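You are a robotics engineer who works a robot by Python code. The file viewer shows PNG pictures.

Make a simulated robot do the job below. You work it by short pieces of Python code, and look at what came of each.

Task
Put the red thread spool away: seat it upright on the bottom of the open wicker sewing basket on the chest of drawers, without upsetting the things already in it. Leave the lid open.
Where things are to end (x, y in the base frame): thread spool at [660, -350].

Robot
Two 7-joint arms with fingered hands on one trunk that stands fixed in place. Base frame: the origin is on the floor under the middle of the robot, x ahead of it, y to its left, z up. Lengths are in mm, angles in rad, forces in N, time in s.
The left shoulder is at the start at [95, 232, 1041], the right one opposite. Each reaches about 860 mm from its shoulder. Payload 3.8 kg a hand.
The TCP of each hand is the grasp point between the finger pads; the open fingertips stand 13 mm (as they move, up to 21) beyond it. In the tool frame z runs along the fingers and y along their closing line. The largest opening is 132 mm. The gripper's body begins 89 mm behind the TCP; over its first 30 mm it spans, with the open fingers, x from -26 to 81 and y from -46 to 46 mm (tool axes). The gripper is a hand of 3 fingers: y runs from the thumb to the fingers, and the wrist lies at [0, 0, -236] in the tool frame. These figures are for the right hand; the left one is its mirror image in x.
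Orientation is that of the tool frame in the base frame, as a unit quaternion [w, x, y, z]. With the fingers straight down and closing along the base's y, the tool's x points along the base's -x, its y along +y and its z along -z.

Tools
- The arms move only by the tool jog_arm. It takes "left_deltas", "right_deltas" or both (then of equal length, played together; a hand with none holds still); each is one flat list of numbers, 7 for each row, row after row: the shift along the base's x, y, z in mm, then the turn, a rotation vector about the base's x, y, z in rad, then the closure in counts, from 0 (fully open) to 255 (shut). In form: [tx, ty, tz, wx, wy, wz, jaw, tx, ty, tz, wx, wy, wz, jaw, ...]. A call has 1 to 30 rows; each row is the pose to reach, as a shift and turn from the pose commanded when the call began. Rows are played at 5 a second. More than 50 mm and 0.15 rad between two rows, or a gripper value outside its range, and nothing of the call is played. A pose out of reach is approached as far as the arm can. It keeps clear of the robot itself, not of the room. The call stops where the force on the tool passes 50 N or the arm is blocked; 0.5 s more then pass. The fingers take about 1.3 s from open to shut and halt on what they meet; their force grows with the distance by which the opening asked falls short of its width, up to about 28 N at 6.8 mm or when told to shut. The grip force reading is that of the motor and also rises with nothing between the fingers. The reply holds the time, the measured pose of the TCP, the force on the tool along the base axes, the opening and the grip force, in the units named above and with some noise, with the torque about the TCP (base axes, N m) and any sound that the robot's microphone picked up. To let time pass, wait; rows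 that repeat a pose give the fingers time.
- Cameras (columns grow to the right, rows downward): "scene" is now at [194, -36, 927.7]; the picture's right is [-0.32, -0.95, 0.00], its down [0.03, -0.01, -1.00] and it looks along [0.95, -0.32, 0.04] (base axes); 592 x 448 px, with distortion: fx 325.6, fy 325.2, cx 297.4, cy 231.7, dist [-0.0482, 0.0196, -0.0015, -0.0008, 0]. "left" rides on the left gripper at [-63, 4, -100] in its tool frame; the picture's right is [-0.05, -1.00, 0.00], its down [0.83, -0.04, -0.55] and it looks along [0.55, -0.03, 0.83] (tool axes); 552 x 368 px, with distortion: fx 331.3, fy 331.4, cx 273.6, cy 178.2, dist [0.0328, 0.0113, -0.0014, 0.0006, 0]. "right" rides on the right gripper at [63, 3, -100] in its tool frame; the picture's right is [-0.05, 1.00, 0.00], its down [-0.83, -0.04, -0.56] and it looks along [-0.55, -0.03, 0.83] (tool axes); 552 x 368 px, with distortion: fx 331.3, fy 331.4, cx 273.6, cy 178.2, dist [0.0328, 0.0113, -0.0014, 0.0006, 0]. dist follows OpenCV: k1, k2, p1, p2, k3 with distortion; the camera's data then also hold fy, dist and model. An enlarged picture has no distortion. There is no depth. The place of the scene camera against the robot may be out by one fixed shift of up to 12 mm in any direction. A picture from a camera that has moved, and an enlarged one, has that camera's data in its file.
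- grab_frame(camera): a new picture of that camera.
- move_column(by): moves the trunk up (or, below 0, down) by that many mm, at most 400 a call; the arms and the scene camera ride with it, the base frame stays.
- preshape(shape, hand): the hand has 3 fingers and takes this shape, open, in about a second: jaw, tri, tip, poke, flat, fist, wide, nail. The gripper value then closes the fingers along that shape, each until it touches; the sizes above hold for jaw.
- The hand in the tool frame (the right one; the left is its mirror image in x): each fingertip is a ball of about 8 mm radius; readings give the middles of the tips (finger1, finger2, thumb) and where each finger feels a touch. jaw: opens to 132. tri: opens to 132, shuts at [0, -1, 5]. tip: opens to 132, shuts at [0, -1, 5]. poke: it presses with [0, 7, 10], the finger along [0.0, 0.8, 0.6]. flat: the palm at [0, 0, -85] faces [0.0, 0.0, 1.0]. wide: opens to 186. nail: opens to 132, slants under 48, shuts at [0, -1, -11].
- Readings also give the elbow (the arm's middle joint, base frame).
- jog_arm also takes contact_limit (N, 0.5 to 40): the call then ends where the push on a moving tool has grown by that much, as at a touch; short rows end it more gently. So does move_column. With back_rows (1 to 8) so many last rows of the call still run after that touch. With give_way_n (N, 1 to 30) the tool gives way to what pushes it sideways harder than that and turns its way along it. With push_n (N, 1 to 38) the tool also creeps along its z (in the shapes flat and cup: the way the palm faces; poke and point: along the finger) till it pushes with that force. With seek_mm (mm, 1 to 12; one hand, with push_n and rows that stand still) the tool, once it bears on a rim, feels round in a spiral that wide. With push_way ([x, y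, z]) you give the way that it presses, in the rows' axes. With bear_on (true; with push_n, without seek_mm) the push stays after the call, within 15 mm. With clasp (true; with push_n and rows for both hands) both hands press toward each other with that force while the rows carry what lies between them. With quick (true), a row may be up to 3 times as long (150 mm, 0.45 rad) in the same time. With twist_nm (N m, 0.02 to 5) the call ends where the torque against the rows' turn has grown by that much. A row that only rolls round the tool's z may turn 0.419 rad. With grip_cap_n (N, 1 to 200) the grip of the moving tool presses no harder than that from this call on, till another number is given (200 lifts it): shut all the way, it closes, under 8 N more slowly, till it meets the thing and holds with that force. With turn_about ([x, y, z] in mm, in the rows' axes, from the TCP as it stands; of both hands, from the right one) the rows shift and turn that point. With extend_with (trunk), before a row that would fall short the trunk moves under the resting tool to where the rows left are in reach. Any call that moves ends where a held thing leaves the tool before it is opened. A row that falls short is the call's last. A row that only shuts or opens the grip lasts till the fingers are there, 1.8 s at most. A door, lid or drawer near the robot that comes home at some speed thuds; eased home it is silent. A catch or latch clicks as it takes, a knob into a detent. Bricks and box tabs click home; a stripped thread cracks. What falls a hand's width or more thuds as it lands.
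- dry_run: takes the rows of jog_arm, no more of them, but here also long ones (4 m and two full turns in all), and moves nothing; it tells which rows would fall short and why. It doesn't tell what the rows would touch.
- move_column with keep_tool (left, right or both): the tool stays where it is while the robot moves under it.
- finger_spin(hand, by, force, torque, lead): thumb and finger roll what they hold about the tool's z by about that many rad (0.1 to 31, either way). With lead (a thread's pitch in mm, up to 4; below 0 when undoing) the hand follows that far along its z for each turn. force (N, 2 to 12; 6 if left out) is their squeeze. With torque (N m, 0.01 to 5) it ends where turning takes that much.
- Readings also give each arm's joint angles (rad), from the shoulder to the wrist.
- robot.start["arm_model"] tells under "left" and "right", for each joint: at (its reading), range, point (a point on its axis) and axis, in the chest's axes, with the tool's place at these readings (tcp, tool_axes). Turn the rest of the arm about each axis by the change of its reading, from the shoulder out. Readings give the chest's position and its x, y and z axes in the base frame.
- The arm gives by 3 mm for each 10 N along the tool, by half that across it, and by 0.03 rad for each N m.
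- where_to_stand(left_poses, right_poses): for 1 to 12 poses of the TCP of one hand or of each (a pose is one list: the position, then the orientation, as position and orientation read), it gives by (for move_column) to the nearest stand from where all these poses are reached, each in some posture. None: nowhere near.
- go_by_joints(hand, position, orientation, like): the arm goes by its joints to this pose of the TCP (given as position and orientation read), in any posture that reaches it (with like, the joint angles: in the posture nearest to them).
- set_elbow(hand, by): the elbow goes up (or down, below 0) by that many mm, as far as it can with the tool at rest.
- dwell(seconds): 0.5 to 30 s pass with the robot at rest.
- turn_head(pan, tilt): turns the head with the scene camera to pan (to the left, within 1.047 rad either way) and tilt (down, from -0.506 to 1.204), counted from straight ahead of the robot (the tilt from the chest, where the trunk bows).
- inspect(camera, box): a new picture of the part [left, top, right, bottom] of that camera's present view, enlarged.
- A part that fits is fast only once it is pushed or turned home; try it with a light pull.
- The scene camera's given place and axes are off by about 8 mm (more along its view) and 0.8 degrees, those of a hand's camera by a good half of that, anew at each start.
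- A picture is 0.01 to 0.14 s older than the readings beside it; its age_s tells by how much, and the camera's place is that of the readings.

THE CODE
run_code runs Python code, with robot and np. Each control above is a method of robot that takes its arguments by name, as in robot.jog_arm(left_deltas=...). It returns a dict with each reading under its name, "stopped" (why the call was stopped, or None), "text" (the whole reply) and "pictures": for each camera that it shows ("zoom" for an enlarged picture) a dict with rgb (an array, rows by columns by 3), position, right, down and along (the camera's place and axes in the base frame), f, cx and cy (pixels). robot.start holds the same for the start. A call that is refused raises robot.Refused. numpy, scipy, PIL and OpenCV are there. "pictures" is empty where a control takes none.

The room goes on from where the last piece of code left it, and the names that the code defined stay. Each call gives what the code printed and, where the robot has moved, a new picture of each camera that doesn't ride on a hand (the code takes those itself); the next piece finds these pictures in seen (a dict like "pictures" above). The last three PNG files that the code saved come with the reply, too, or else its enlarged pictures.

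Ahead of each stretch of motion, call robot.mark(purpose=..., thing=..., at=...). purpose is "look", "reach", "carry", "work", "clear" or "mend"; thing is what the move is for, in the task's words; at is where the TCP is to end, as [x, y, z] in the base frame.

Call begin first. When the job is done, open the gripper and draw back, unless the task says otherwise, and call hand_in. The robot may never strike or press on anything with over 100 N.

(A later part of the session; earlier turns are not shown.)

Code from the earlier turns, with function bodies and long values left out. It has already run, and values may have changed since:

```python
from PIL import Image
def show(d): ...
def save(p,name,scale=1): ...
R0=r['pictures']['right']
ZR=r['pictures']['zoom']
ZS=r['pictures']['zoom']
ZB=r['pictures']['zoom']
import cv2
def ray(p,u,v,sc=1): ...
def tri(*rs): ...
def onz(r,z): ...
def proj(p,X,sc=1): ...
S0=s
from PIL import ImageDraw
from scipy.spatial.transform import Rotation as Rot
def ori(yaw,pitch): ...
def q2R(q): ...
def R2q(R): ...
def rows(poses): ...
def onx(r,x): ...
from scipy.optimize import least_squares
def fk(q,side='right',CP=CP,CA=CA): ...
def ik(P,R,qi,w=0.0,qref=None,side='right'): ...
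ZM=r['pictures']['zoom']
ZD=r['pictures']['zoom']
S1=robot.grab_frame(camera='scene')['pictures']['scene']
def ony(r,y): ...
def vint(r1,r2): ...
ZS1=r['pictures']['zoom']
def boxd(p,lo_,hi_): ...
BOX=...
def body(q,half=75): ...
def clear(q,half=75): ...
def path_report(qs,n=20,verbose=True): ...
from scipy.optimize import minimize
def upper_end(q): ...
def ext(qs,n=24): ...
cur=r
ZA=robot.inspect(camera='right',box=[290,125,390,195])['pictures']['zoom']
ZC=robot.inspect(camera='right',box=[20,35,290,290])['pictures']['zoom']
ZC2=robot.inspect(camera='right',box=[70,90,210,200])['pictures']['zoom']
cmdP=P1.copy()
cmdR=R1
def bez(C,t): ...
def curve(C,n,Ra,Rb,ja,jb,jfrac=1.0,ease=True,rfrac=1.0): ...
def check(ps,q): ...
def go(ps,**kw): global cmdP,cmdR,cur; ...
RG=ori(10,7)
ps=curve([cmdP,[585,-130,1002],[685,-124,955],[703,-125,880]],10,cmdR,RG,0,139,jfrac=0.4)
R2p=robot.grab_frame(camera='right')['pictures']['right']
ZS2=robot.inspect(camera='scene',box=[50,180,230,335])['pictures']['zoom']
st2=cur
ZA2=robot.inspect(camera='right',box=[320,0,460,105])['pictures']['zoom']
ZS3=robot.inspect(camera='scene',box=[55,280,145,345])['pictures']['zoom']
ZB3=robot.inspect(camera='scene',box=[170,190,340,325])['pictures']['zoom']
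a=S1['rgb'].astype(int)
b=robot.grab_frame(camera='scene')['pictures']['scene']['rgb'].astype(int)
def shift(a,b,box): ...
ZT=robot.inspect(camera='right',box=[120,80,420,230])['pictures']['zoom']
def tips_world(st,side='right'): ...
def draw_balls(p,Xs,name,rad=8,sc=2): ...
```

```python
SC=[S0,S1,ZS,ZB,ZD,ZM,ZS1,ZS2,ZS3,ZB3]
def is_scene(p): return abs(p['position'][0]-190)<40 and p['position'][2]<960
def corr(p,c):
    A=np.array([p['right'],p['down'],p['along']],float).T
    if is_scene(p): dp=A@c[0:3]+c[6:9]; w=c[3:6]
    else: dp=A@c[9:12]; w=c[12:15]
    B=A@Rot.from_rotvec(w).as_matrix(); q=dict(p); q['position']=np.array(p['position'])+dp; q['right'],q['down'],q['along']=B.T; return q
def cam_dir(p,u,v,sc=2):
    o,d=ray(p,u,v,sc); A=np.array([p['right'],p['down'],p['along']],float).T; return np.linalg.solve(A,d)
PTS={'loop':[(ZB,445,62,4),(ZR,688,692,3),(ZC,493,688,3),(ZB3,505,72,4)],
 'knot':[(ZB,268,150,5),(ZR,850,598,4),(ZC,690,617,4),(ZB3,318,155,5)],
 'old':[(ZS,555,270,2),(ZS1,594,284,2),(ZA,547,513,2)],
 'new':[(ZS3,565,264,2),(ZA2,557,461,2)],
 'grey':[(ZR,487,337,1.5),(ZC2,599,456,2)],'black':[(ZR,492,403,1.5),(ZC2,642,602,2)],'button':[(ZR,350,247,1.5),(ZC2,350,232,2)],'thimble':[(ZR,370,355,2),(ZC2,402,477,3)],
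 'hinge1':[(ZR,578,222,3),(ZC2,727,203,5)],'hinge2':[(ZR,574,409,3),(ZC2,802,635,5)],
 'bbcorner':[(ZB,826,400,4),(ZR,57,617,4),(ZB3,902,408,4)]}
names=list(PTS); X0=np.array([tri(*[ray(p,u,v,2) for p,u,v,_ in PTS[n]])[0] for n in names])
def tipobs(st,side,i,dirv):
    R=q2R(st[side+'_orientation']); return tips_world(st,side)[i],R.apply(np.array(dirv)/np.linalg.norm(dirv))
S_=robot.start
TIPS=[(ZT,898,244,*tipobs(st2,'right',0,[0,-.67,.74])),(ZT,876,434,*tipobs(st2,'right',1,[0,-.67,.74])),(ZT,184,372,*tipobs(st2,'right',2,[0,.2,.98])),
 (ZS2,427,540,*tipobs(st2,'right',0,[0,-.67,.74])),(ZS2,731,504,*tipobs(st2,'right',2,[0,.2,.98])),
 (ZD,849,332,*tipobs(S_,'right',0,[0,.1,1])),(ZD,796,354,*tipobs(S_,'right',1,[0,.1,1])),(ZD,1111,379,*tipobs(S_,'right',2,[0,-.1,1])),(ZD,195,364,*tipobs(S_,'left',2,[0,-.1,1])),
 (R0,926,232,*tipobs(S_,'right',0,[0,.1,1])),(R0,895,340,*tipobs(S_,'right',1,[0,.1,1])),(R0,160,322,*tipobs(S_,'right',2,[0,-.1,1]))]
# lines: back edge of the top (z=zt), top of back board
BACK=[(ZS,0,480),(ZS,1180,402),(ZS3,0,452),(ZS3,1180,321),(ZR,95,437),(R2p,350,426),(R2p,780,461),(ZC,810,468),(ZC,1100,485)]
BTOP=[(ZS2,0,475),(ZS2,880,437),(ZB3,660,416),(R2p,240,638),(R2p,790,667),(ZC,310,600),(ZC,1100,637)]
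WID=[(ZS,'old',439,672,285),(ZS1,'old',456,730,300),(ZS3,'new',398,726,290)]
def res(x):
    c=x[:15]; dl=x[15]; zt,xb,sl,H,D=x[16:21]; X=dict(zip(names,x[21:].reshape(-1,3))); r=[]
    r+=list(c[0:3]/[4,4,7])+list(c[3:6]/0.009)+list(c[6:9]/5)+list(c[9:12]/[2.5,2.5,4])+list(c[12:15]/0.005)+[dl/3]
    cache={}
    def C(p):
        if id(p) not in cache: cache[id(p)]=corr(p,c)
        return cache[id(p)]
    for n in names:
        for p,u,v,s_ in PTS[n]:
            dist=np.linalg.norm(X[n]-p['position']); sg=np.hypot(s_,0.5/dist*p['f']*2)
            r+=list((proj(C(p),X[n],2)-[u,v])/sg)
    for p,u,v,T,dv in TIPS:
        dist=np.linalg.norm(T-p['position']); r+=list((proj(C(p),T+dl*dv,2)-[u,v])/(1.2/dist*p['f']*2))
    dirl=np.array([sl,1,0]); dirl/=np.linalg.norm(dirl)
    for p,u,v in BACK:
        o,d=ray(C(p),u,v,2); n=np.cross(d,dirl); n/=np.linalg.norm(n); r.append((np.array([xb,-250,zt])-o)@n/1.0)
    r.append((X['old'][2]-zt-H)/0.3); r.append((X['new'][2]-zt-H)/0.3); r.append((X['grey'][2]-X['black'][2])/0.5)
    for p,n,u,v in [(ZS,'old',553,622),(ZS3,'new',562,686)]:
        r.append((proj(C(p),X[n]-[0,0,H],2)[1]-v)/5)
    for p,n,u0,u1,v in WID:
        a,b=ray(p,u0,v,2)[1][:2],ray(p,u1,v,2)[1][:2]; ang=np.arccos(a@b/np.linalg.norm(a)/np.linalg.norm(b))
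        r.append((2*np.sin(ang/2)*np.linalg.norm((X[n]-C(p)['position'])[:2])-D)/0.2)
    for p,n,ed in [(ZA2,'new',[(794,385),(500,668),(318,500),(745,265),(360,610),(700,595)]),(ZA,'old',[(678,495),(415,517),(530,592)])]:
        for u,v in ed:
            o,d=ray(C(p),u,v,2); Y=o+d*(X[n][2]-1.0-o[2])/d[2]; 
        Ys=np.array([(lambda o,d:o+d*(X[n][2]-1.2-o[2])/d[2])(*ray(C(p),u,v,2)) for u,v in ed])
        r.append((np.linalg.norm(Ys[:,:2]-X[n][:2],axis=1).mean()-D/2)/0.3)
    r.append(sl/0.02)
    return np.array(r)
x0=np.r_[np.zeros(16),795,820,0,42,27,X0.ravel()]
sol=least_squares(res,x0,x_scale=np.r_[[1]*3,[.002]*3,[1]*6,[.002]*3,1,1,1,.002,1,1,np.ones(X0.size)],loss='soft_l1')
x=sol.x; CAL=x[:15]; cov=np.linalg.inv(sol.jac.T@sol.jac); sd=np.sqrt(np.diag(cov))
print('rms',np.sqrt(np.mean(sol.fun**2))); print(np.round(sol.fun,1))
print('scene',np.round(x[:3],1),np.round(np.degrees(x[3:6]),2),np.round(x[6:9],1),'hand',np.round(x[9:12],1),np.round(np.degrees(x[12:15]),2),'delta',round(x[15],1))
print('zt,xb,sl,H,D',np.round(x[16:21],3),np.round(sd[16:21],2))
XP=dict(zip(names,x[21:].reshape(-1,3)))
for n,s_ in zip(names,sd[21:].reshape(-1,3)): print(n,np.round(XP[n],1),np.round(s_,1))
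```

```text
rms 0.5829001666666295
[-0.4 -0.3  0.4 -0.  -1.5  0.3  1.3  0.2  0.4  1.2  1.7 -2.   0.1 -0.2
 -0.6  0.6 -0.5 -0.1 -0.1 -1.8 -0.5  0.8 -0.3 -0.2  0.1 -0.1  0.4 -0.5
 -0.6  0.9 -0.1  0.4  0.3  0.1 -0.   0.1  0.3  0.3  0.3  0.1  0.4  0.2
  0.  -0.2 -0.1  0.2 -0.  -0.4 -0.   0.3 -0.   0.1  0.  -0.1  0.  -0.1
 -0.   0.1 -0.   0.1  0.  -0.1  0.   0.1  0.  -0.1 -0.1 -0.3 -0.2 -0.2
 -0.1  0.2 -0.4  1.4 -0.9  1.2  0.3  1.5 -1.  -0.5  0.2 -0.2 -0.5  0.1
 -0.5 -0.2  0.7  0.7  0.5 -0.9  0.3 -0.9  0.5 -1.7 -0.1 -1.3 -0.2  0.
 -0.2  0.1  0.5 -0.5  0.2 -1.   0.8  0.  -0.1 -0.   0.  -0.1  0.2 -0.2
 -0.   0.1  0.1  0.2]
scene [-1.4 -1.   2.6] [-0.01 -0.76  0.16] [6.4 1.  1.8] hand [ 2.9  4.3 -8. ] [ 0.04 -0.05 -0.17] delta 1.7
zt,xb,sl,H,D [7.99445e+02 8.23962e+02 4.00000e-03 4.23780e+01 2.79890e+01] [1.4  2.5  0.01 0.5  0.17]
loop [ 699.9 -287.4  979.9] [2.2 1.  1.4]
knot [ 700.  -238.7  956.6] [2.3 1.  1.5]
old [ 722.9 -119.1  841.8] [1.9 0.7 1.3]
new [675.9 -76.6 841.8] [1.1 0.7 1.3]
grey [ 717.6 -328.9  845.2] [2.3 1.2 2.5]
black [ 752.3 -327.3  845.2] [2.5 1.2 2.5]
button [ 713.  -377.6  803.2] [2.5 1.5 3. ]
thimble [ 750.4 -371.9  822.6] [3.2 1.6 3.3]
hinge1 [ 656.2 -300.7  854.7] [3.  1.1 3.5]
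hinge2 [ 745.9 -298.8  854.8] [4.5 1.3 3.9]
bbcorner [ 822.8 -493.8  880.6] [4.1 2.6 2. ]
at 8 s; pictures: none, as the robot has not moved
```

```python
C_=lambda p:corr(p,CAL)
# rim model: rounded rectangle tube, fitted to centre-line clicks
RIM=[(ZR,330,115),(ZR,420,108),(ZR,510,103),(ZR,240,170),(ZR,253,260),(ZR,277,400),(ZR,340,466),(ZR,430,464),(ZR,520,460),(ZR,588,170),(ZR,584,300),(ZR,580,380),(ZR,256,125),(ZR,574,115),
     (ZC,230,88),(ZC,330,96),(ZC,430,100),(ZC,175,210),(ZC,210,280),(ZC,140,140),(ZC,380,463),(ZC,480,469),(ZC,530,200),(ZC,152,90),(ZC,500,125),
     (ZB,760,640),(ZB,860,630),(ZB,960,622),(ZB,760,553),(ZB,860,574),(ZB,950,594),(ZB3,800,636),(ZB3,950,620),(ZB3,850,560),(ZB3,950,578)]
def rrect(cx,cy,a,b,rc,th,z,n=60):
    P=[]
    for k,(sx,sy) in enumerate([(1,1),(-1,1),(-1,-1),(1,-1)]):
        for t in np.linspace(0,np.pi/2,12): P.append([sx*(a-rc)+rc*np.cos(t+k*np.pi/2),sy*(b-rc)+rc*np.sin(t+k*np.pi/2)])
    P=np.array(P+[P[0]]); Q=np.vstack([np.linspace(P[i],P[i+1],max(2,int(np.linalg.norm(P[i+1]-P[i])/0.5))) for i in range(len(P)-1)])
    c,s_=np.cos(th),np.sin(th); return np.c_[cx+c*Q[:,0]-s_*Q[:,1],cy+s_*Q[:,0]+c*Q[:,1],np.full(len(Q),z)]
RR=[ray(C_(p),u,v,2) for p,u,v in RIM]
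def fr(x):
    Q=rrect(*x); return [np.linalg.norm(np.cross(Q-o,d),axis=1).min() for o,d in RR]
s2=least_squares(fr,[695,-350,82,53,18,0,850],diff_step=None,x_scale=[1,1,1,1,1,.01,1],method='lm'); print(np.round(s2.x,3),np.round(s2.fun,1))
s3=minimize(lambda x:np.sum(np.square(fr(x*[1,1,1,1,1,.01,1]))),s2.x/[1,1,1,1,1,.01,1],method='Powell'); RIMP=s3.x*[1,1,1,1,1,.01,1]; print(np.round(RIMP,3),np.round(fr(RIMP),1))
# finger joints in the tool frame
def intool(p,u,v,st,xt):
    R=q2R(st['right_orientation']); o,d=ray(C_(p),u,v,2); o=R.inv().apply(o-np.array(st['right_position'])); d=R.inv().apply(d); return np.round(o+d*(xt-o[0])/d[0],1)
for n,u,v,xt in [('f base',474,138,12),('f pip',348,325,22),('f pip edge',304,325,22),('f dip',368,473,21),('f dip edge',329,473,21),('f tip',427,540,12),('nail',417,578,12),('t base',716,150,0),('t pip',828,310,11),('t pip edge',862,310,11),('t dip',773,428,10),('t dip edge',806,428,10),('t tip',731,504,0),('cam low r',722,92,75),('cam low l',645,88,75)]:
    print('59',n,intool(ZS2,u,v,st2,xt))
for n,u,v,xt in [('f base',945,70,12),('f pip',900,170,22),('f dip',875,260,21),('f tip',849,332,12),('t base',1024,128,0),('t pip',1104,240,11),('t dip',1127,323,10),('t tip',1111,379,0)]:
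    print('132',n,intool(ZD,u,v,S_,xt))
```

```text
[ 7.01576e+02 -3.51010e+02  8.51820e+01  5.52620e+01  1.85320e+01
  1.90000e-02  8.43997e+02] [0.5 0.2 0.2 0.1 0.6 0.4 0.2 0.9 0.8 0.4 0.2 0.4 0.5 0.5 0.4 0.2 1.  0.2
 0.4 0.2 1.  0.8 0.6 0.9 0.  0.2 0.5 0.6 0.3 0.2 0.4 0.1 0.4 0.2 0.5]
[ 7.01576e+02 -3.51010e+02  8.51820e+01  5.52620e+01  1.85320e+01
  1.90000e-02  8.43997e+02] [0.5 0.2 0.2 0.1 0.6 0.4 0.2 0.9 0.8 0.4 0.2 0.4 0.5 0.5 0.4 0.2 1.  0.2
 0.4 0.2 1.  0.8 0.6 0.9 0.  0.2 0.5 0.6 0.3 0.2 0.4 0.1 0.4 0.2 0.5]
59 f base [ 12.   29.5 -87.6]
59 f pip [ 22.   55.8 -45.4]
59 f pip edge [ 22.   64.1 -45.5]
59 f dip [ 21.   50.9 -11.9]
59 f dip edge [ 21.   58.4 -12.4]
59 f tip [12.  36.6  6.5]
59 nail [12.  38.4 15.3]
59 t base [  0.  -30.  -87.5]
59 t pip [ 11.  -56.9 -47. ]
59 t pip edge [ 11.  -66.3 -47. ]
59 t dip [ 10.  -44.1 -15.7]
59 t dip edge [ 10.  -53.  -15.3]
59 t tip [  0.  -38.    6.1]
59 cam low r [  75.    -2.7 -102.8]
59 cam low l [  75.    13.4 -102.4]
132 f base [ 12.   27.6 -92.8]
132 f pip [ 22.   62.6 -44.7]
132 f dip [ 21.   73.2 -13.4]
132 f tip [12.  74.8  7.3]
132 t base [  0.  -29.8 -90. ]
132 t pip [ 11.  -54.9 -44.2]
132 t dip [ 10.  -68.3 -13.8]
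132 t tip [  0.  -75.1   4.4]
at 8 s; pictures: none, as the robot has not moved
```

```python
SP=XP['new'].copy()
RV=ori(1,0)
G=np.array([SP[0],SP[1]-1.9,836.5])
ps=curve([cmdP,[680,-84,886],[G[0],G[1],880],G],8,cmdR,RV,139,150,rfrac=0.7)
print(robot.dry_run(right_deltas=rows(ps))['text'])
for P,R,j in ps:
    h=75-67*j/255; T=R.apply([[12,h,6.5],[-12,h,6.5],[0,-h,6.5]])+P
    dr_=np.maximum(np.linalg.norm(T[:,:2]-SP[:2],axis=1)-14,0); dz=np.maximum(T[:,2]-SP[2],0)
    print(np.round(P,1),np.round(np.hypot(dr_,dz)-9,1))
check(ps,np.array(cur['right_joint angles']))
print(robot.dry_run(right_deltas=rows([(G,RV,150),([660,-85,900],RV,150),([575,-180,975],RV,150),([570,-300,975],RV,150),([640,-355,930],RV,150),([660,-355,880],RV,150),([660,-355,838],RV,150)]))['text'])
```

```text
every row is in reach
right fingertips at the last pose, as now bent (base frame): [[663.0, -41.0, 831.0], [687.0, -40.0, 832.0], [677.0, -117.0, 832.0]]
[ 699.4 -118.6  880.9] [22.4 28.6 69.2]
[ 694.2 -109.5  881.8] [23.5 27.8 59.8]
[688.  -98.6 881.7] [23.8 27.5 48.8]
[681.5 -87.4 877.7] [22.8 25.4 36.3]
[677.5 -80.9 866.8] [18.1 19.1 23.8]
[676.2 -79.  854.4] [13.7 13.9 16.5]
[675.9 -78.6 843.9] [13.  13.  14.9]
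[675.9 -78.5 836.5] [12.8 12.8 14.5]
[ 699. -119.  881.] 140 0.0 [ 2.23  0.7  -1.44  0.83 -1.43  1.54  2.03] handle 32
[ 694. -109.  882.] 142 0.0 [ 2.23  0.67 -1.45  0.81 -1.42  1.56  2.06] handle 41
[688. -99. 882.] 143 0.0 [ 2.24  0.64 -1.45  0.78 -1.41  1.59  2.1 ] lefthand 43
[681. -87. 878.] 144 0.0 [ 2.24  0.61 -1.45  0.76 -1.4   1.61  2.15] lefthand 34
[677. -81. 867.] 146 0.0 [ 2.23  0.58 -1.45  0.73 -1.39  1.62  2.18] lefthand 30
[676. -79. 854.] 147 0.0 [ 2.21  0.57 -1.46  0.73 -1.39  1.6   2.19] chest 29
[676. -79. 844.] 149 0.0 [ 2.2   0.57 -1.46  0.74 -1.4   1.59  2.2 ] chest 19
[676. -78. 836.] 150 0.0 [ 2.18  0.57 -1.46  0.75 -1.4   1.57  2.2 ] chest 12
{'frame': 267, 'chest': 12, 'rail': 296, 'lid': 51, 'loop': 66, 'basket': 126, 'lefthand': 30, 'wall': 98, 'back': 82, 'handle': 32, 'leftcam': 54, 'door': 338}
every row is in reach
right fingertips at the last pose, as now bent (base frame): [[647.0, -317.0, 833.0], [671.0, -317.0, 833.0], [661.0, -394.0, 834.0]]
at 8 s; pictures: scene
```

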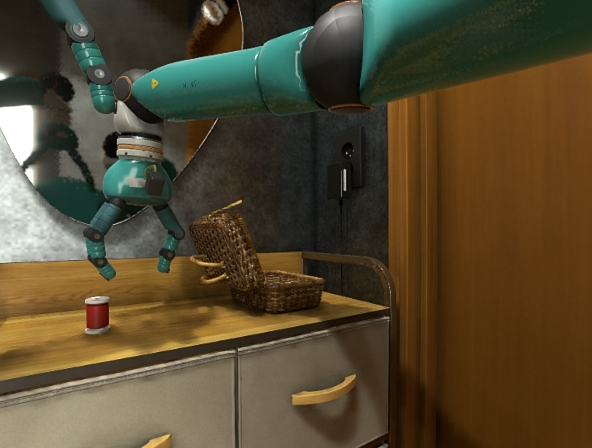

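```python
robot.mark(purpose='reach',thing='red thread spool',at=[float(round(v)) for v in G])
r=go(ps); st3=cur
ZT3=robot.inspect(camera='right',box=[130,60,420,250])['pictures']['zoom']
ZS4=robot.inspect(camera='scene',box=[35,240,165,340])['pictures']['zoom']
def circ(p,im,c,r_,col,sc=2):
    ImageDraw.Draw(im).line([tuple(proj(C_(p),[c[0]+r_*np.cos(a),c[1]+r_*np.sin(a),c[2]],sc)) for a in np.linspace(0,2*np.pi,60)],fill=col,width=1)
def big(p,sc=2): 
    im=Image.fromarray(p['rgb']); return im.resize((im.width*sc,im.height*sc),Image.LANCZOS)
for p,n in ((ZT3,'zt3.png'),(ZS4,'zs4.png')):
    im=big(p); circ(p,im,SP-[0,0,1.2],14,'blue'); circ(p,im,SP,3.3,'blue'); im.save(n)
```

```text
stopped: None
t: 10.3
right_position: [675.9, -80.5, 836.5]
right_orientation: [0.002, -0.008, 1.0, 0.0]
right_wrist_force: [0.2, -0.9, 0.7]
right_moment: [-0.02, 0.0, 0.02]
right_width: 54.0
right_grip_force: 0.0
right_shape: jaw
right_fingertips: [[12.3, 35.5, 6.1], [-12.0, 35.8, 5.7], [0.2, -35.7, 5.0]]
right_joint angles: [2.185, 0.578, -1.457, 0.754, -1.403, 1.573, 2.203]
right_elbow: [419.7, -236.0, 1066.7]
right joints allow a turn about the tool's z of: [0.873, -5.061]
trunk travel left (down, up): [-325.0, 157.0]
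chest position: [51.9, -0.1, 1024.8]
chest axes: [[0.8576, 0.0, -0.5143], [0.0, 1.0, 0.0], [0.5143, 0.0, 0.8576]]
head pan, tilt: [-0.6, -0.002]
at 10 s; pictures: scene, zt3.png, zs4.png
```

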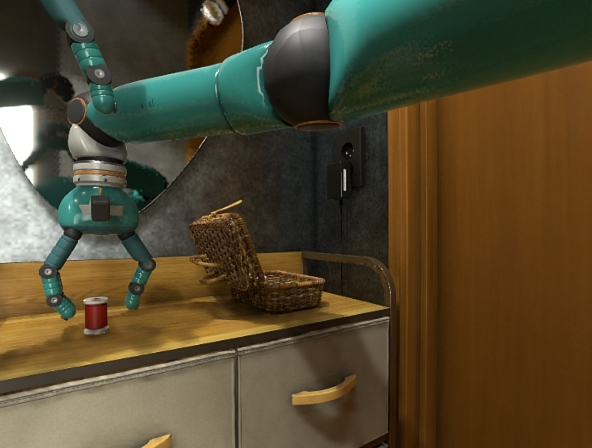

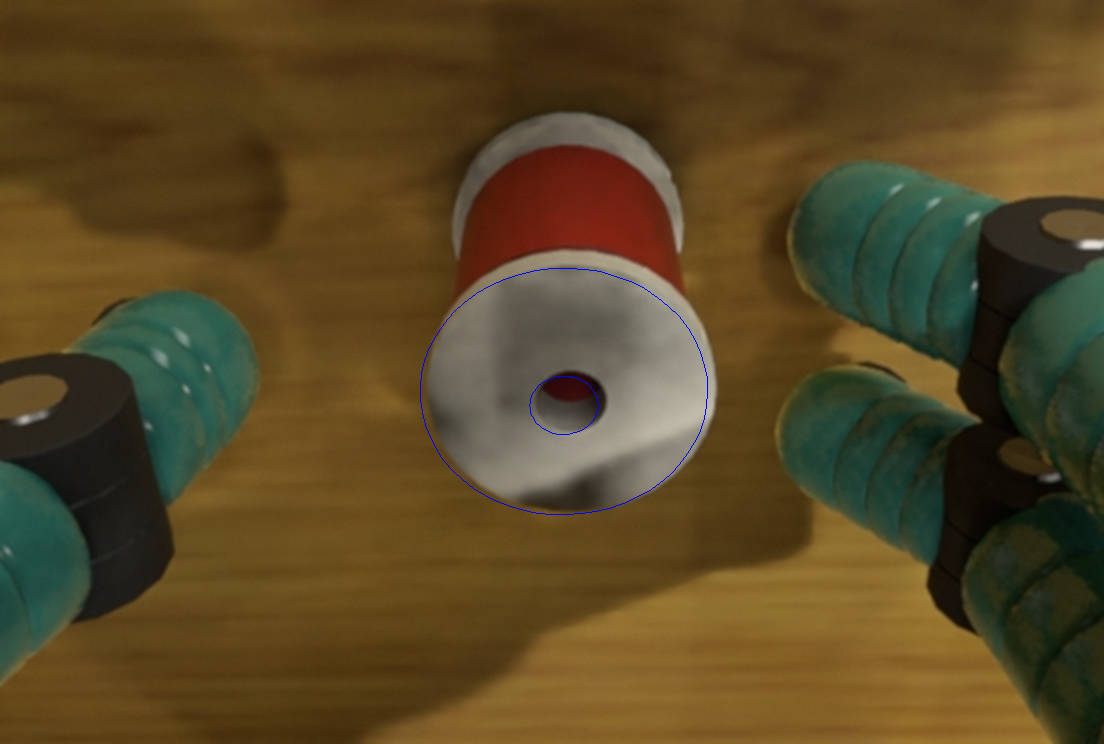

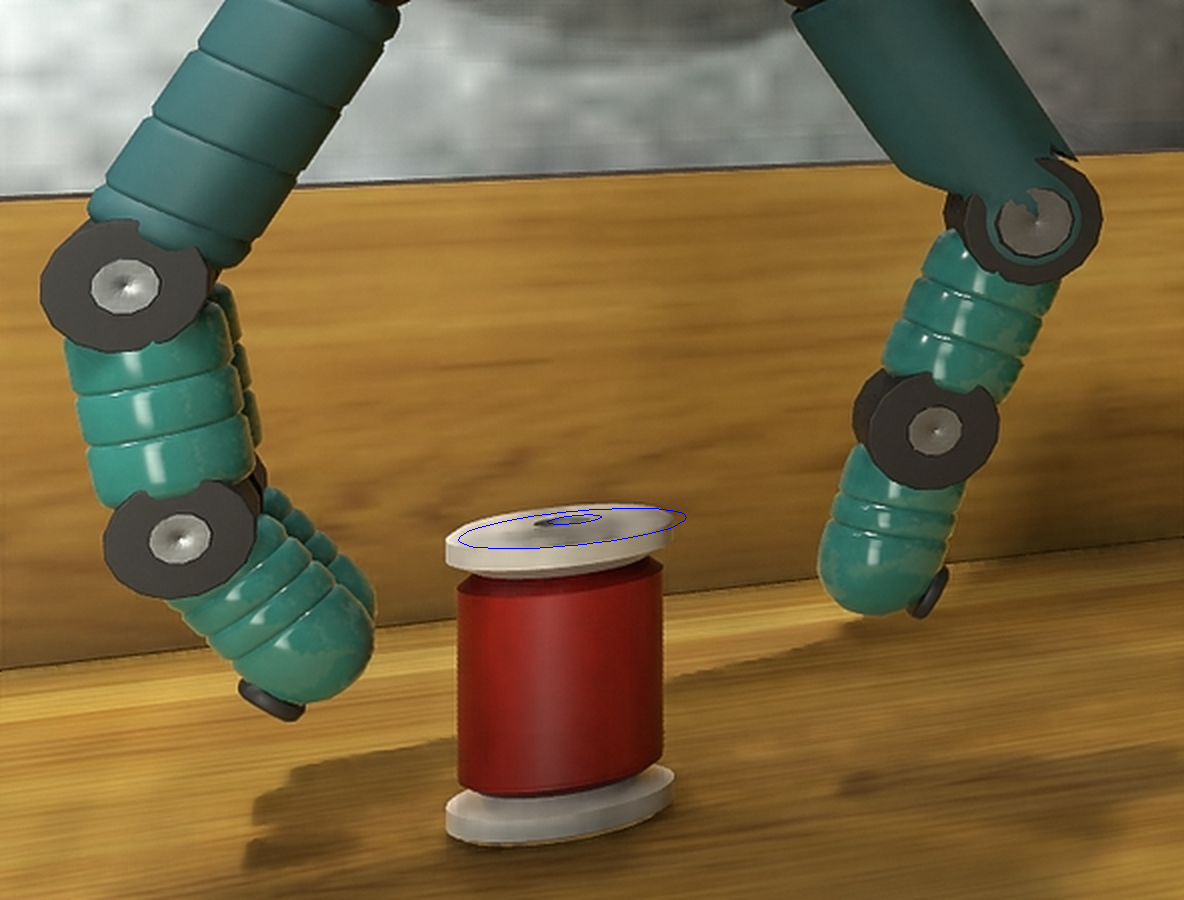

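```python
G2=G+[0,2.5,1.5]
robot.mark(purpose='reach',thing='red thread spool',at=[float(round(v)) for v in G2])
r=go([(G2,RV,175),(G2,RV,255),(G2,RV,255)],grip_cap_n=8); st4=cur
ZT4=robot.inspect(camera='right',box=[130,60,420,250])['pictures']['zoom']; big(ZT4).save('zt4.png')
ZS5=robot.inspect(camera='scene',box=[35,240,165,340])['pictures']['zoom']; big(ZS5).save('zs5.png')
```

```text
stopped: None
t: 12.4
right_position: [675.6, -76.2, 837.7]
right_orientation: [0.002, -0.008, 1.0, 0.0]
right_wrist_force: [-0.8, 0.1, 0.4]
right_mean force: [-0.16, -0.34, 0.23]
right_moment: [0.0, 0.05, -0.02]
right_width: 8.2
right_grip_force: 5.6
right_shape: jaw
right_fingertips: [[11.2, 13.1, 4.7], [-11.9, 12.5, 5.3], [0.5, -11.4, 4.2]]
right_touch: [[7.1, 12.2, 2.1], [-7.1, 10.3, 1.4], [0.2, -6.3, 1.3]]
right_joint angles: [2.187, 0.572, -1.457, 0.752, -1.403, 1.574, 2.204]
right_elbow: [418.1, -233.3, 1066.8]
right joints allow a turn about the tool's z of: [0.698, -5.061]
trunk travel left (down, up): [-325.0, 157.0]
chest position: [51.9, -0.1, 1024.8]
chest axes: [[0.8576, 0.0, -0.5143], [0.0, 1.0, 0.0], [0.5143, 0.0, 0.8576]]
head pan, tilt: [-0.6, -0.002]
at 12 s; pictures: scene, zt4.png, zs5.png
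```

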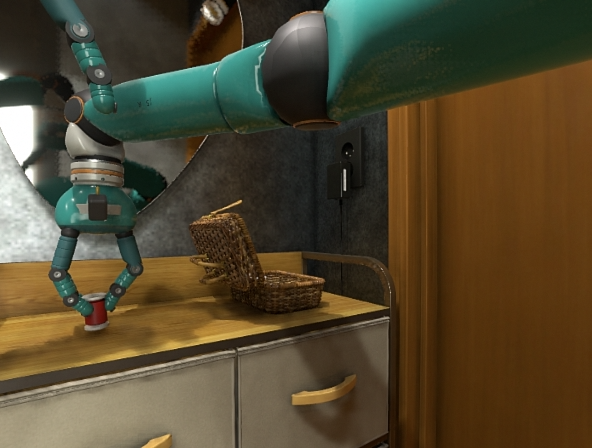

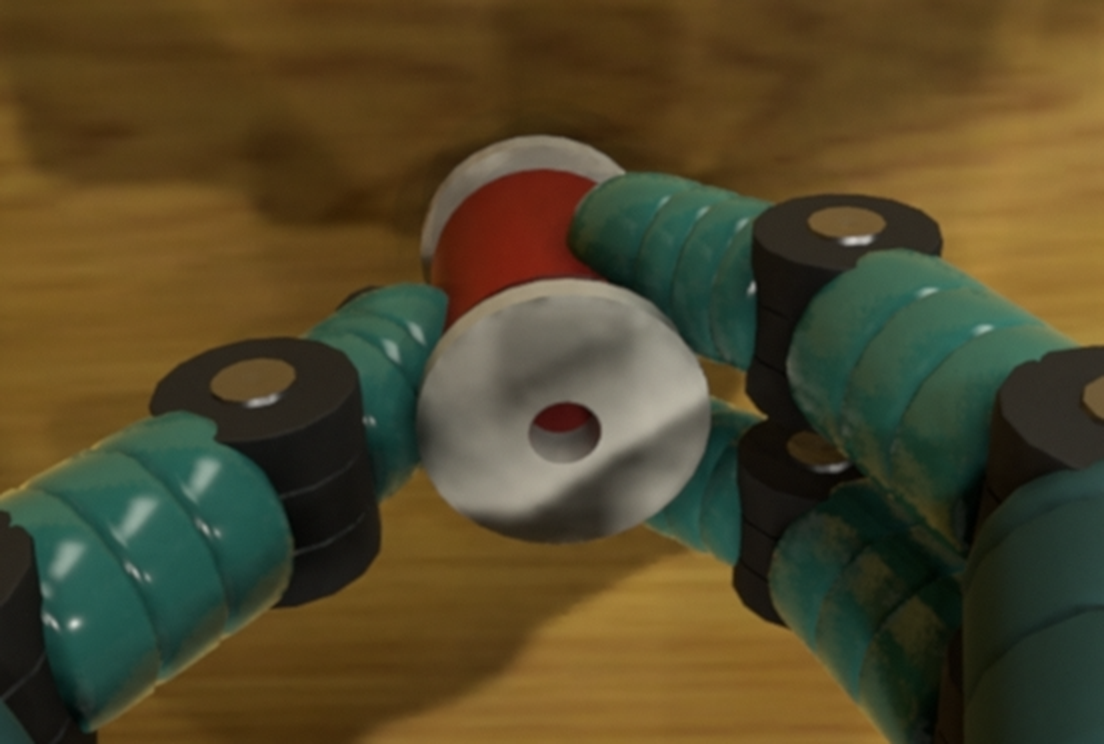

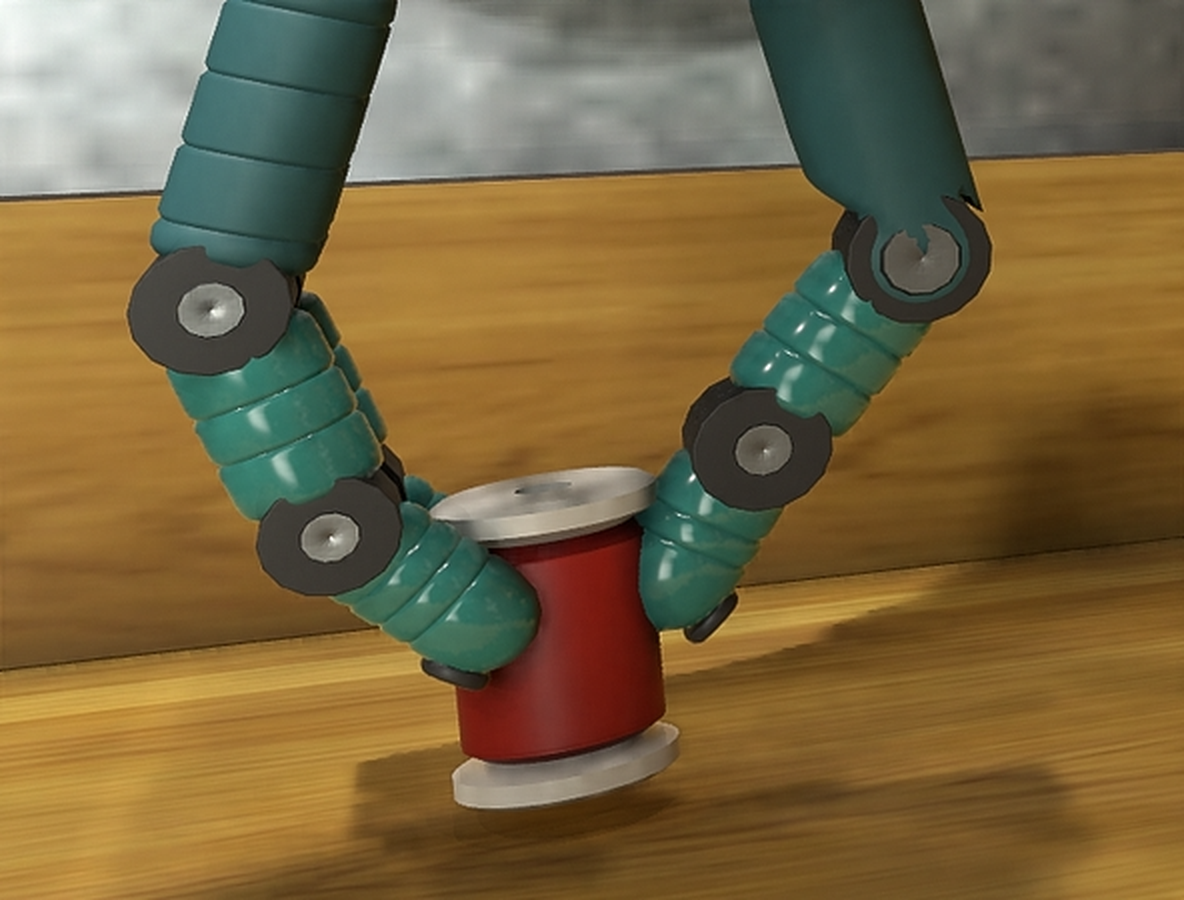

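```python
def circle3(c,ax,r_,n=360):
    a=np.cross(ax,[1,0,0]); a/=np.linalg.norm(a); b=np.cross(ax,a); t=np.linspace(0,2*np.pi,n)[:,None]
    return c+r_*(np.cos(t)*a+np.sin(t)*b)
def projs(p,X,sc=2):
    v=X-np.array(p['position']); z=v@np.array(p['along'])
    return (np.c_[p['cx']+p['f']*(v@np.array(p['right']))/z,p['cy']+p['f']*(v@np.array(p['down']))/z]+0.5)*sc-0.5
def feats(x,ph,psn):
    top=x[:3]; ax=np.array([x[3],x[4],1]); ax/=np.linalg.norm(ax); ph=C_(ph); psn=C_(psn)
    bt=projs(ph,circle3(top-41.5*ax,ax,14)); bt2=projs(ph,circle3(top-38.5*ax,ax,14)); tp=projs(ph,circle3(top-1.2*ax,ax,14))
    sb=projs(psn,circle3(top-41.5*ax,ax,14)); stp=projs(psn,circle3(top-1.2*ax,ax,14))
    return np.r_[projs(ph,top[None])[0],bt[:,1].min(),bt2[:,0].min(),tp[:,1].max(),projs(psn,top[None])[0],sb[:,0].min(),sb[:,0].max(),sb[:,1].max()]
o3=np.array([568,402,112,453,510, 562,521,446,675,846.]); o4=np.array([565,432,136,421,543, 543,489,453,680,809.])
f3=least_squares(lambda x:feats(x,ZT3,ZS4)-o3,np.r_[SP,0,0],x_scale=[1,1,1,.02,.02]); print('before',np.round(f3.x,3),np.round(f3.fun,1))
bias=feats(np.r_[f3.x[:3],0,0],ZT3,ZS4)-o3; print(np.round(bias,1))
f4=least_squares(lambda x:feats(x,ZT4,ZS5)-bias-o4,np.r_[SP,0,0],x_scale=[1,1,1,.02,.02]); print('held',np.round(f4.x,3),np.round(f4.fun,1))
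def spool_in_tool(x,st):
    R=q2R(st['right_orientation']); ax=np.array([x[3],x[4],1]); ax/=np.linalg.norm(ax)
    return R.inv().apply(x[:3]-np.array(st['right_position'])),R.inv().apply(ax)
TOPT,AXT=spool_in_tool(f4.x,st4); print('in tool',np.round(TOPT,1),np.round(AXT,3),'base',np.round(TOPT-42.4*AXT,1))
for n,u,v,xt in [('f pip',211,310,22),('f pip edge',128,312,22),('f dip',330,537,21),('f dip edge',257,540,21),('f dip bottom',330,595,21),('nail',425,668,14),('t pip',921,257,11),('t pip edge',991,255,11),('t dip',763,449,10),('t dip edge',832,447,10),('t nail',737,600,0)]:
    print('held',n,intool(ZS5,u,v,st4,xt),)
for n,u,v,xt in [('f pip',125,286,22),('f dip',181,538,21),('t pip',1036,221,11),('t dip',935,431,10),('f nail',240,688,14),('t nail',948,575,0)]:
    print('54',n,intool(ZS4,u,v,st3,xt),)
```

```text
before [ 6.75832e+02 -7.57470e+01  8.41187e+02  1.80000e-02 -1.20000e-02] [ 4.6 -0.1  0.1  3.6 -0.6  5.7  3.6  1.9  1.6 -4.2]
[ 4.6 -0.1  5.6  0.2  1.   5.7  3.6  6.   5.2 -4. ]
held [ 6.77315e+02 -7.25770e+01  8.46216e+02 -5.00000e-03  8.90000e-02] [-5.5  1.2  0.9 -4.6 -1.7 -7.2 -1.9 -2.2 -2.2  2.2]
in tool [-1.8  3.6 -8.5] [-0.     0.089 -0.996] base [-1.8 -0.2 33.7]
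held f pip [ 22.   40.8 -40.2]
held f pip edge [ 22.   49.3 -40.7]
held f dip [21.  28.2 -8.9]
held f dip edge [21.  36.  -9.5]
held f dip bottom [21.  28.2 -1.2]
held nail [14.  17.7 11.6]
held t pip [ 11.  -44.3 -40.4]
held t pip edge [ 11.  -53.9 -40. ]
held t dip [ 10.  -23.4 -13.5]
held t dip edge [ 10.  -32.4 -12.8]
held t nail [  0.  -20.9  10.3]
54 f pip [ 22.   54.  -45.2]
54 f dip [ 21.   48.3 -11.9]
54 t pip [ 11.  -55.9 -46. ]
54 t dip [ 10. -42. -15.]
54 f nail [14.  42.4 10.1]
54 t nail [  0.  -45.2   9.2]
at 12 s; pictures: none, as the robot has not moved
```

```python
BASET=TOPT-42.4*AXT
def upright(R,axt):
    a=R.apply(axt); v=np.cross(a,[0,0,1]); return Rot.from_rotvec(v/np.linalg.norm(v)*np.arcsin(np.linalg.norm(v)))*R
RP=upright(RV,AXT); print(np.round(RP.apply(AXT),3),np.round(RP.as_matrix(),3))
GOAL=np.array([660,-351.5])
def tcp_for(zb,R=None): R=RP if R is None else R; return np.r_[GOAL,zb]-R.apply(BASET)
def hand_spheres(w=8.2,spool=True):
    k=(w-8.2)/45.8; S=[]
    f=[(29.5,-88,12),(40.8+13.2*k,-40.2-5*k,10),(28.2+20.1*k,-8.9-3*k,9),(12.8+22.9*k,5.5,8.5)]
    t=[(-30,-88,13),(-44.3-11.6*k,-40.4-5.6*k,10.5),(-23.4-18.6*k,-13.5-1.5*k,9.5),(-11.4-24.3*k,5,8.5)]
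    for xs,ch in (((14,-14),f),((2,-2),t)):
        for x_ in xs:
            for a,b in zip(ch[:-1],ch[1:]):
                for s_ in np.linspace(0,1,5): S.append([x_]+list(np.array(a)+(np.array(b)-np.array(a))*s_))
    for y_ in (-18,0,18):
        for z_ in (-108,-125): S.append([0,y_,z_,30])
    S+=[[0,0,-160,33],[0,0,-190,35],[0,0,-236,36],[68,3,-115,24],[50,3,-135,20]]
    if spool:
        for h in (3,21,39): 
            for a in np.linspace(0,2*np.pi,12,endpoint=False): S.append(list(BASET+h*AXT+[11*np.cos(a),11*np.sin(a),0])+[3])
    return np.array(S)
RIMC=rrect(*RIMP)[::3]
ul=np.array([0,np.sin(np.radians(25)),np.cos(np.radians(25))]); nl=np.array([0,ul[2],-ul[1]])
def segd(X,a,b):
    a=np.array(a,float);b=np.array(b,float); t=np.clip((X-a)@(b-a)/((b-a)@(b-a)),0,1); return np.linalg.norm(X-a-t[:,None]*(b-a),axis=1)
def clear2(P,R,w=8.2,spool=True):
    S=hand_spheres(w,spool); X=R.apply(S[:,:3])+P; rad=S[:,3]; L=np.c_[X[:,0],(X-[0,-297,850])@ul,(X-[0,-297,850])@nl]
    c={'lid':boxd(L,[610,0,-4],[792,121,38]),'loop':segd(X,XP['loop'],XP['knot'])-11,'handle':boxd(X,*BOX['handle']),'rim':np.linalg.norm(X[:,None]-RIMC[None],axis=2).min(1)-4.5,
       'hinge':segd(X,[656,-302,846],[656,-301,855])-2,'grey':segd(X,XP['grey'],XP['grey']-[0,0,42])-14,'lefthand':boxd(X,*BOX['lefthand']),'leftcam':boxd(X,*BOX['leftcam'])}
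    return {k:float((v-rad).min()) for k,v in c.items()}
H1=tcp_for(868); print(H1)
ps=curve([cmdP,cmdP+[0,0,110],[610,-120,1050],[565,-355,1085],H1+[0,0,95],H1],18,RV,RP,255,255,rfrac=0.8)
last=cmdP
for P,R,j in ps:
    c=clear2(P,R); k=min(c,key=c.get); print(np.round(P),round(np.linalg.norm(P-last)),k,round(c[k])); last=P
print(robot.dry_run(right_deltas=rows(ps))['text'])
for zb in (850,830,815,803):
    print(zb,{k:round(v,1) for k,v in clear2(tcp_for(zb),RP).items()})
for dz in (0,10,20,40,80,120):
    print('open',dz,{k:round(v,1) for k,v in clear2(tcp_for(803+dz),RP,32,False).items()})
```

```text
[-0. -0.  1.] [[-1.    -0.017 -0.001]
 [-0.017  0.996  0.089]
 [-0.     0.089 -0.996]]
[ 658.24716544 -354.35485155  901.60445148]
[675. -76. 854.] 16 leftcam 55
[673. -78. 873.] 20 leftcam 53
[669. -83. 896.] 23 lefthand 43
[663. -91. 920.] 26 lefthand 35
[ 655. -104.  945.] 29 lefthand 30
[ 646. -122.  968.] 31 lefthand 33
[ 636. -146.  989.] 32 lefthand 46
[ 628. -173. 1006.] 33 lid 40
[ 621. -204. 1019.] 34 lid 36
[ 617. -236. 1027.] 34 lid 31
[ 616. -270. 1027.] 33 lid 34
[ 620. -301. 1020.] 32 lid 45
[ 628. -326. 1004.] 31 loop 47
[ 638. -342.  983.] 29 loop 37
[ 647. -350.  959.] 26 loop 30
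[ 654. -353.  937.] 23 loop 23
[ 657. -354.  917.] 20 loop 24
[ 658. -354.  902.] 16 loop 26
every row is in reach
right fingertips at the last pose, as now bent (base frame): [[646.0, -341.0, 898.0], [670.0, -341.0, 898.0], [658.0, -365.0, 897.0]]
850 {'lid': 33.0, 'loop': 30.5, 'handle': 73.3, 'rim': 26.3, 'hinge': 34.4, 'grey': 34.7, 'lefthand': 259.0, 'leftcam': 308.0}
830 {'lid': 24.6, 'loop': 31.4, 'handle': 68.0, 'rim': 18.7, 'hinge': 24.2, 'grey': 26.7, 'lefthand': 260.8, 'leftcam': 314.4}
815 {'lid': 18.5, 'loop': 32.5, 'handle': 67.1, 'rim': 14.8, 'hinge': 18.4, 'grey': 23.8, 'lefthand': 263.0, 'leftcam': 315.2}
803 {'lid': 14.9, 'loop': 34.3, 'handle': 67.1, 'rim': 8.9, 'hinge': 14.8, 'grey': 22.9, 'lefthand': 265.3, 'leftcam': 316.3}
open 0 {'lid': 6.8, 'loop': 34.3, 'handle': 60.5, 'rim': 3.1, 'hinge': 8.2, 'grey': 23.3, 'lefthand': 265.3, 'leftcam': 316.3}
open 10 {'lid': 9.1, 'loop': 32.6, 'handle': 60.5, 'rim': 9.2, 'hinge': 10.0, 'grey': 23.3, 'lefthand': 263.3, 'leftcam': 315.4}
open 20 {'lid': 13.4, 'loop': 32.3, 'handle': 61.0, 'rim': 14.6, 'hinge': 14.5, 'grey': 24.0, 'lefthand': 261.7, 'leftcam': 314.7}
open 40 {'lid': 21.8, 'loop': 31.3, 'handle': 65.0, 'rim': 25.8, 'hinge': 25.5, 'grey': 31.3, 'lefthand': 259.2, 'leftcam': 310.2}
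open 80 {'lid': 38.7, 'loop': 19.1, 'handle': 75.4, 'rim': 58.7, 'hinge': 55.5, 'grey': 59.6, 'lefthand': 246.8, 'leftcam': 299.7}
open 120 {'lid': 55.6, 'loop': 18.7, 'handle': 97.7, 'rim': 96.5, 'hinge': 92.6, 'grey': 95.0, 'lefthand': 240.2, 'leftcam': 293.6}
at 12 s; pictures: scene
```

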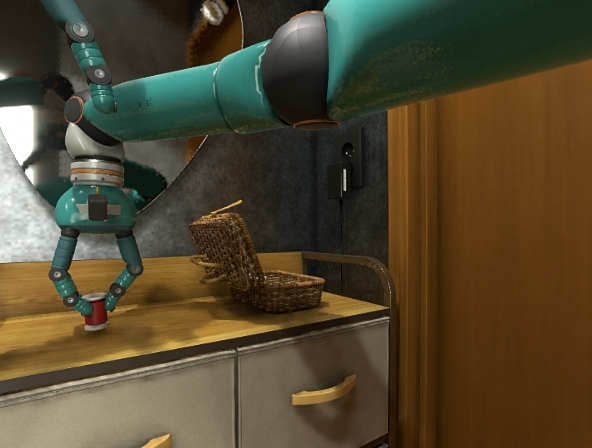

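```python
GOAL=np.array([660,-350.3]); H1=tcp_for(866)
ps=curve([cmdP,cmdP+[0,0,110],[610,-120,1045],[565,-355,1078],H1+[0,0,95],H1],18,RV,RP,255,255,rfrac=0.8)
robot.mark(purpose='carry',thing='red thread spool',at=[float(round(v)) for v in tcp_for(803)])
r=go(ps); st5=cur
R5=robot.grab_frame(camera='right')['pictures']['right']
ZT5=robot.inspect(camera='right',box=[130,60,420,250])['pictures']['zoom']; big(ZT5).save('zt5.png')
ZS6=robot.inspect(camera='scene',box=[205,205,345,320])['pictures']['zoom']
im=big(ZS6); ImageDraw.Draw(im).line([tuple(x) for x in projs(C_(ZS6),RIMC)],fill='cyan'); im.save('zs6.png')
im=big(R5); ImageDraw.Draw(im).line([tuple(proj(C_(R5),x,2)) for x in RIMC[::4]],fill='cyan')
for n in ('grey','black'): circ(R5,im,XP[n]-[0,0,1.2],14,'blue')
circ(R5,im,XP['button'],9,'blue'); circ(R5,im,XP['thimble'],8,'blue'); circ(R5,im,np.r_[GOAL,803],14,'red'); im.save('r5.png')
```

```text
stopped: None
t: 16.4
right_position: [658.2, -353.4, 898.7]
right_orientation: [0.002, -0.009, 0.999, 0.046]
right_wrist_force: [-0.3, -0.1, 0.0]
right_moment: [0.0, -0.05, -0.01]
right_width: 8.6
right_grip_force: 8.0
right_shape: jaw
right_fingertips: [[12.2, 11.9, 5.3], [-11.7, 11.4, 5.2], [0.4, -12.1, 4.2]]
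right_touch: [[7.0, 9.8, 2.7], [-6.5, 10.3, 2.5], [0.0, -5.2, 1.1]]
right_joint angles: [2.117, 1.148, -1.382, 0.878, -1.346, 1.676, 1.775]
right_elbow: [364.2, -407.8, 1094.9]
right joints allow a turn about the tool's z of: [1.222, -4.712]
trunk travel left (down, up): [-325.0, 157.0]
chest position: [50.7, 0.0, 1027.4]
chest axes: [[0.8595, 0.0001, -0.5112], [-0.0001, 1.0, 0.0002], [0.5112, -0.0001, 0.8595]]
head pan, tilt: [-0.6, -0.002]
at 16 s; pictures: scene, zt5.png, zs6.png, r5.png
```

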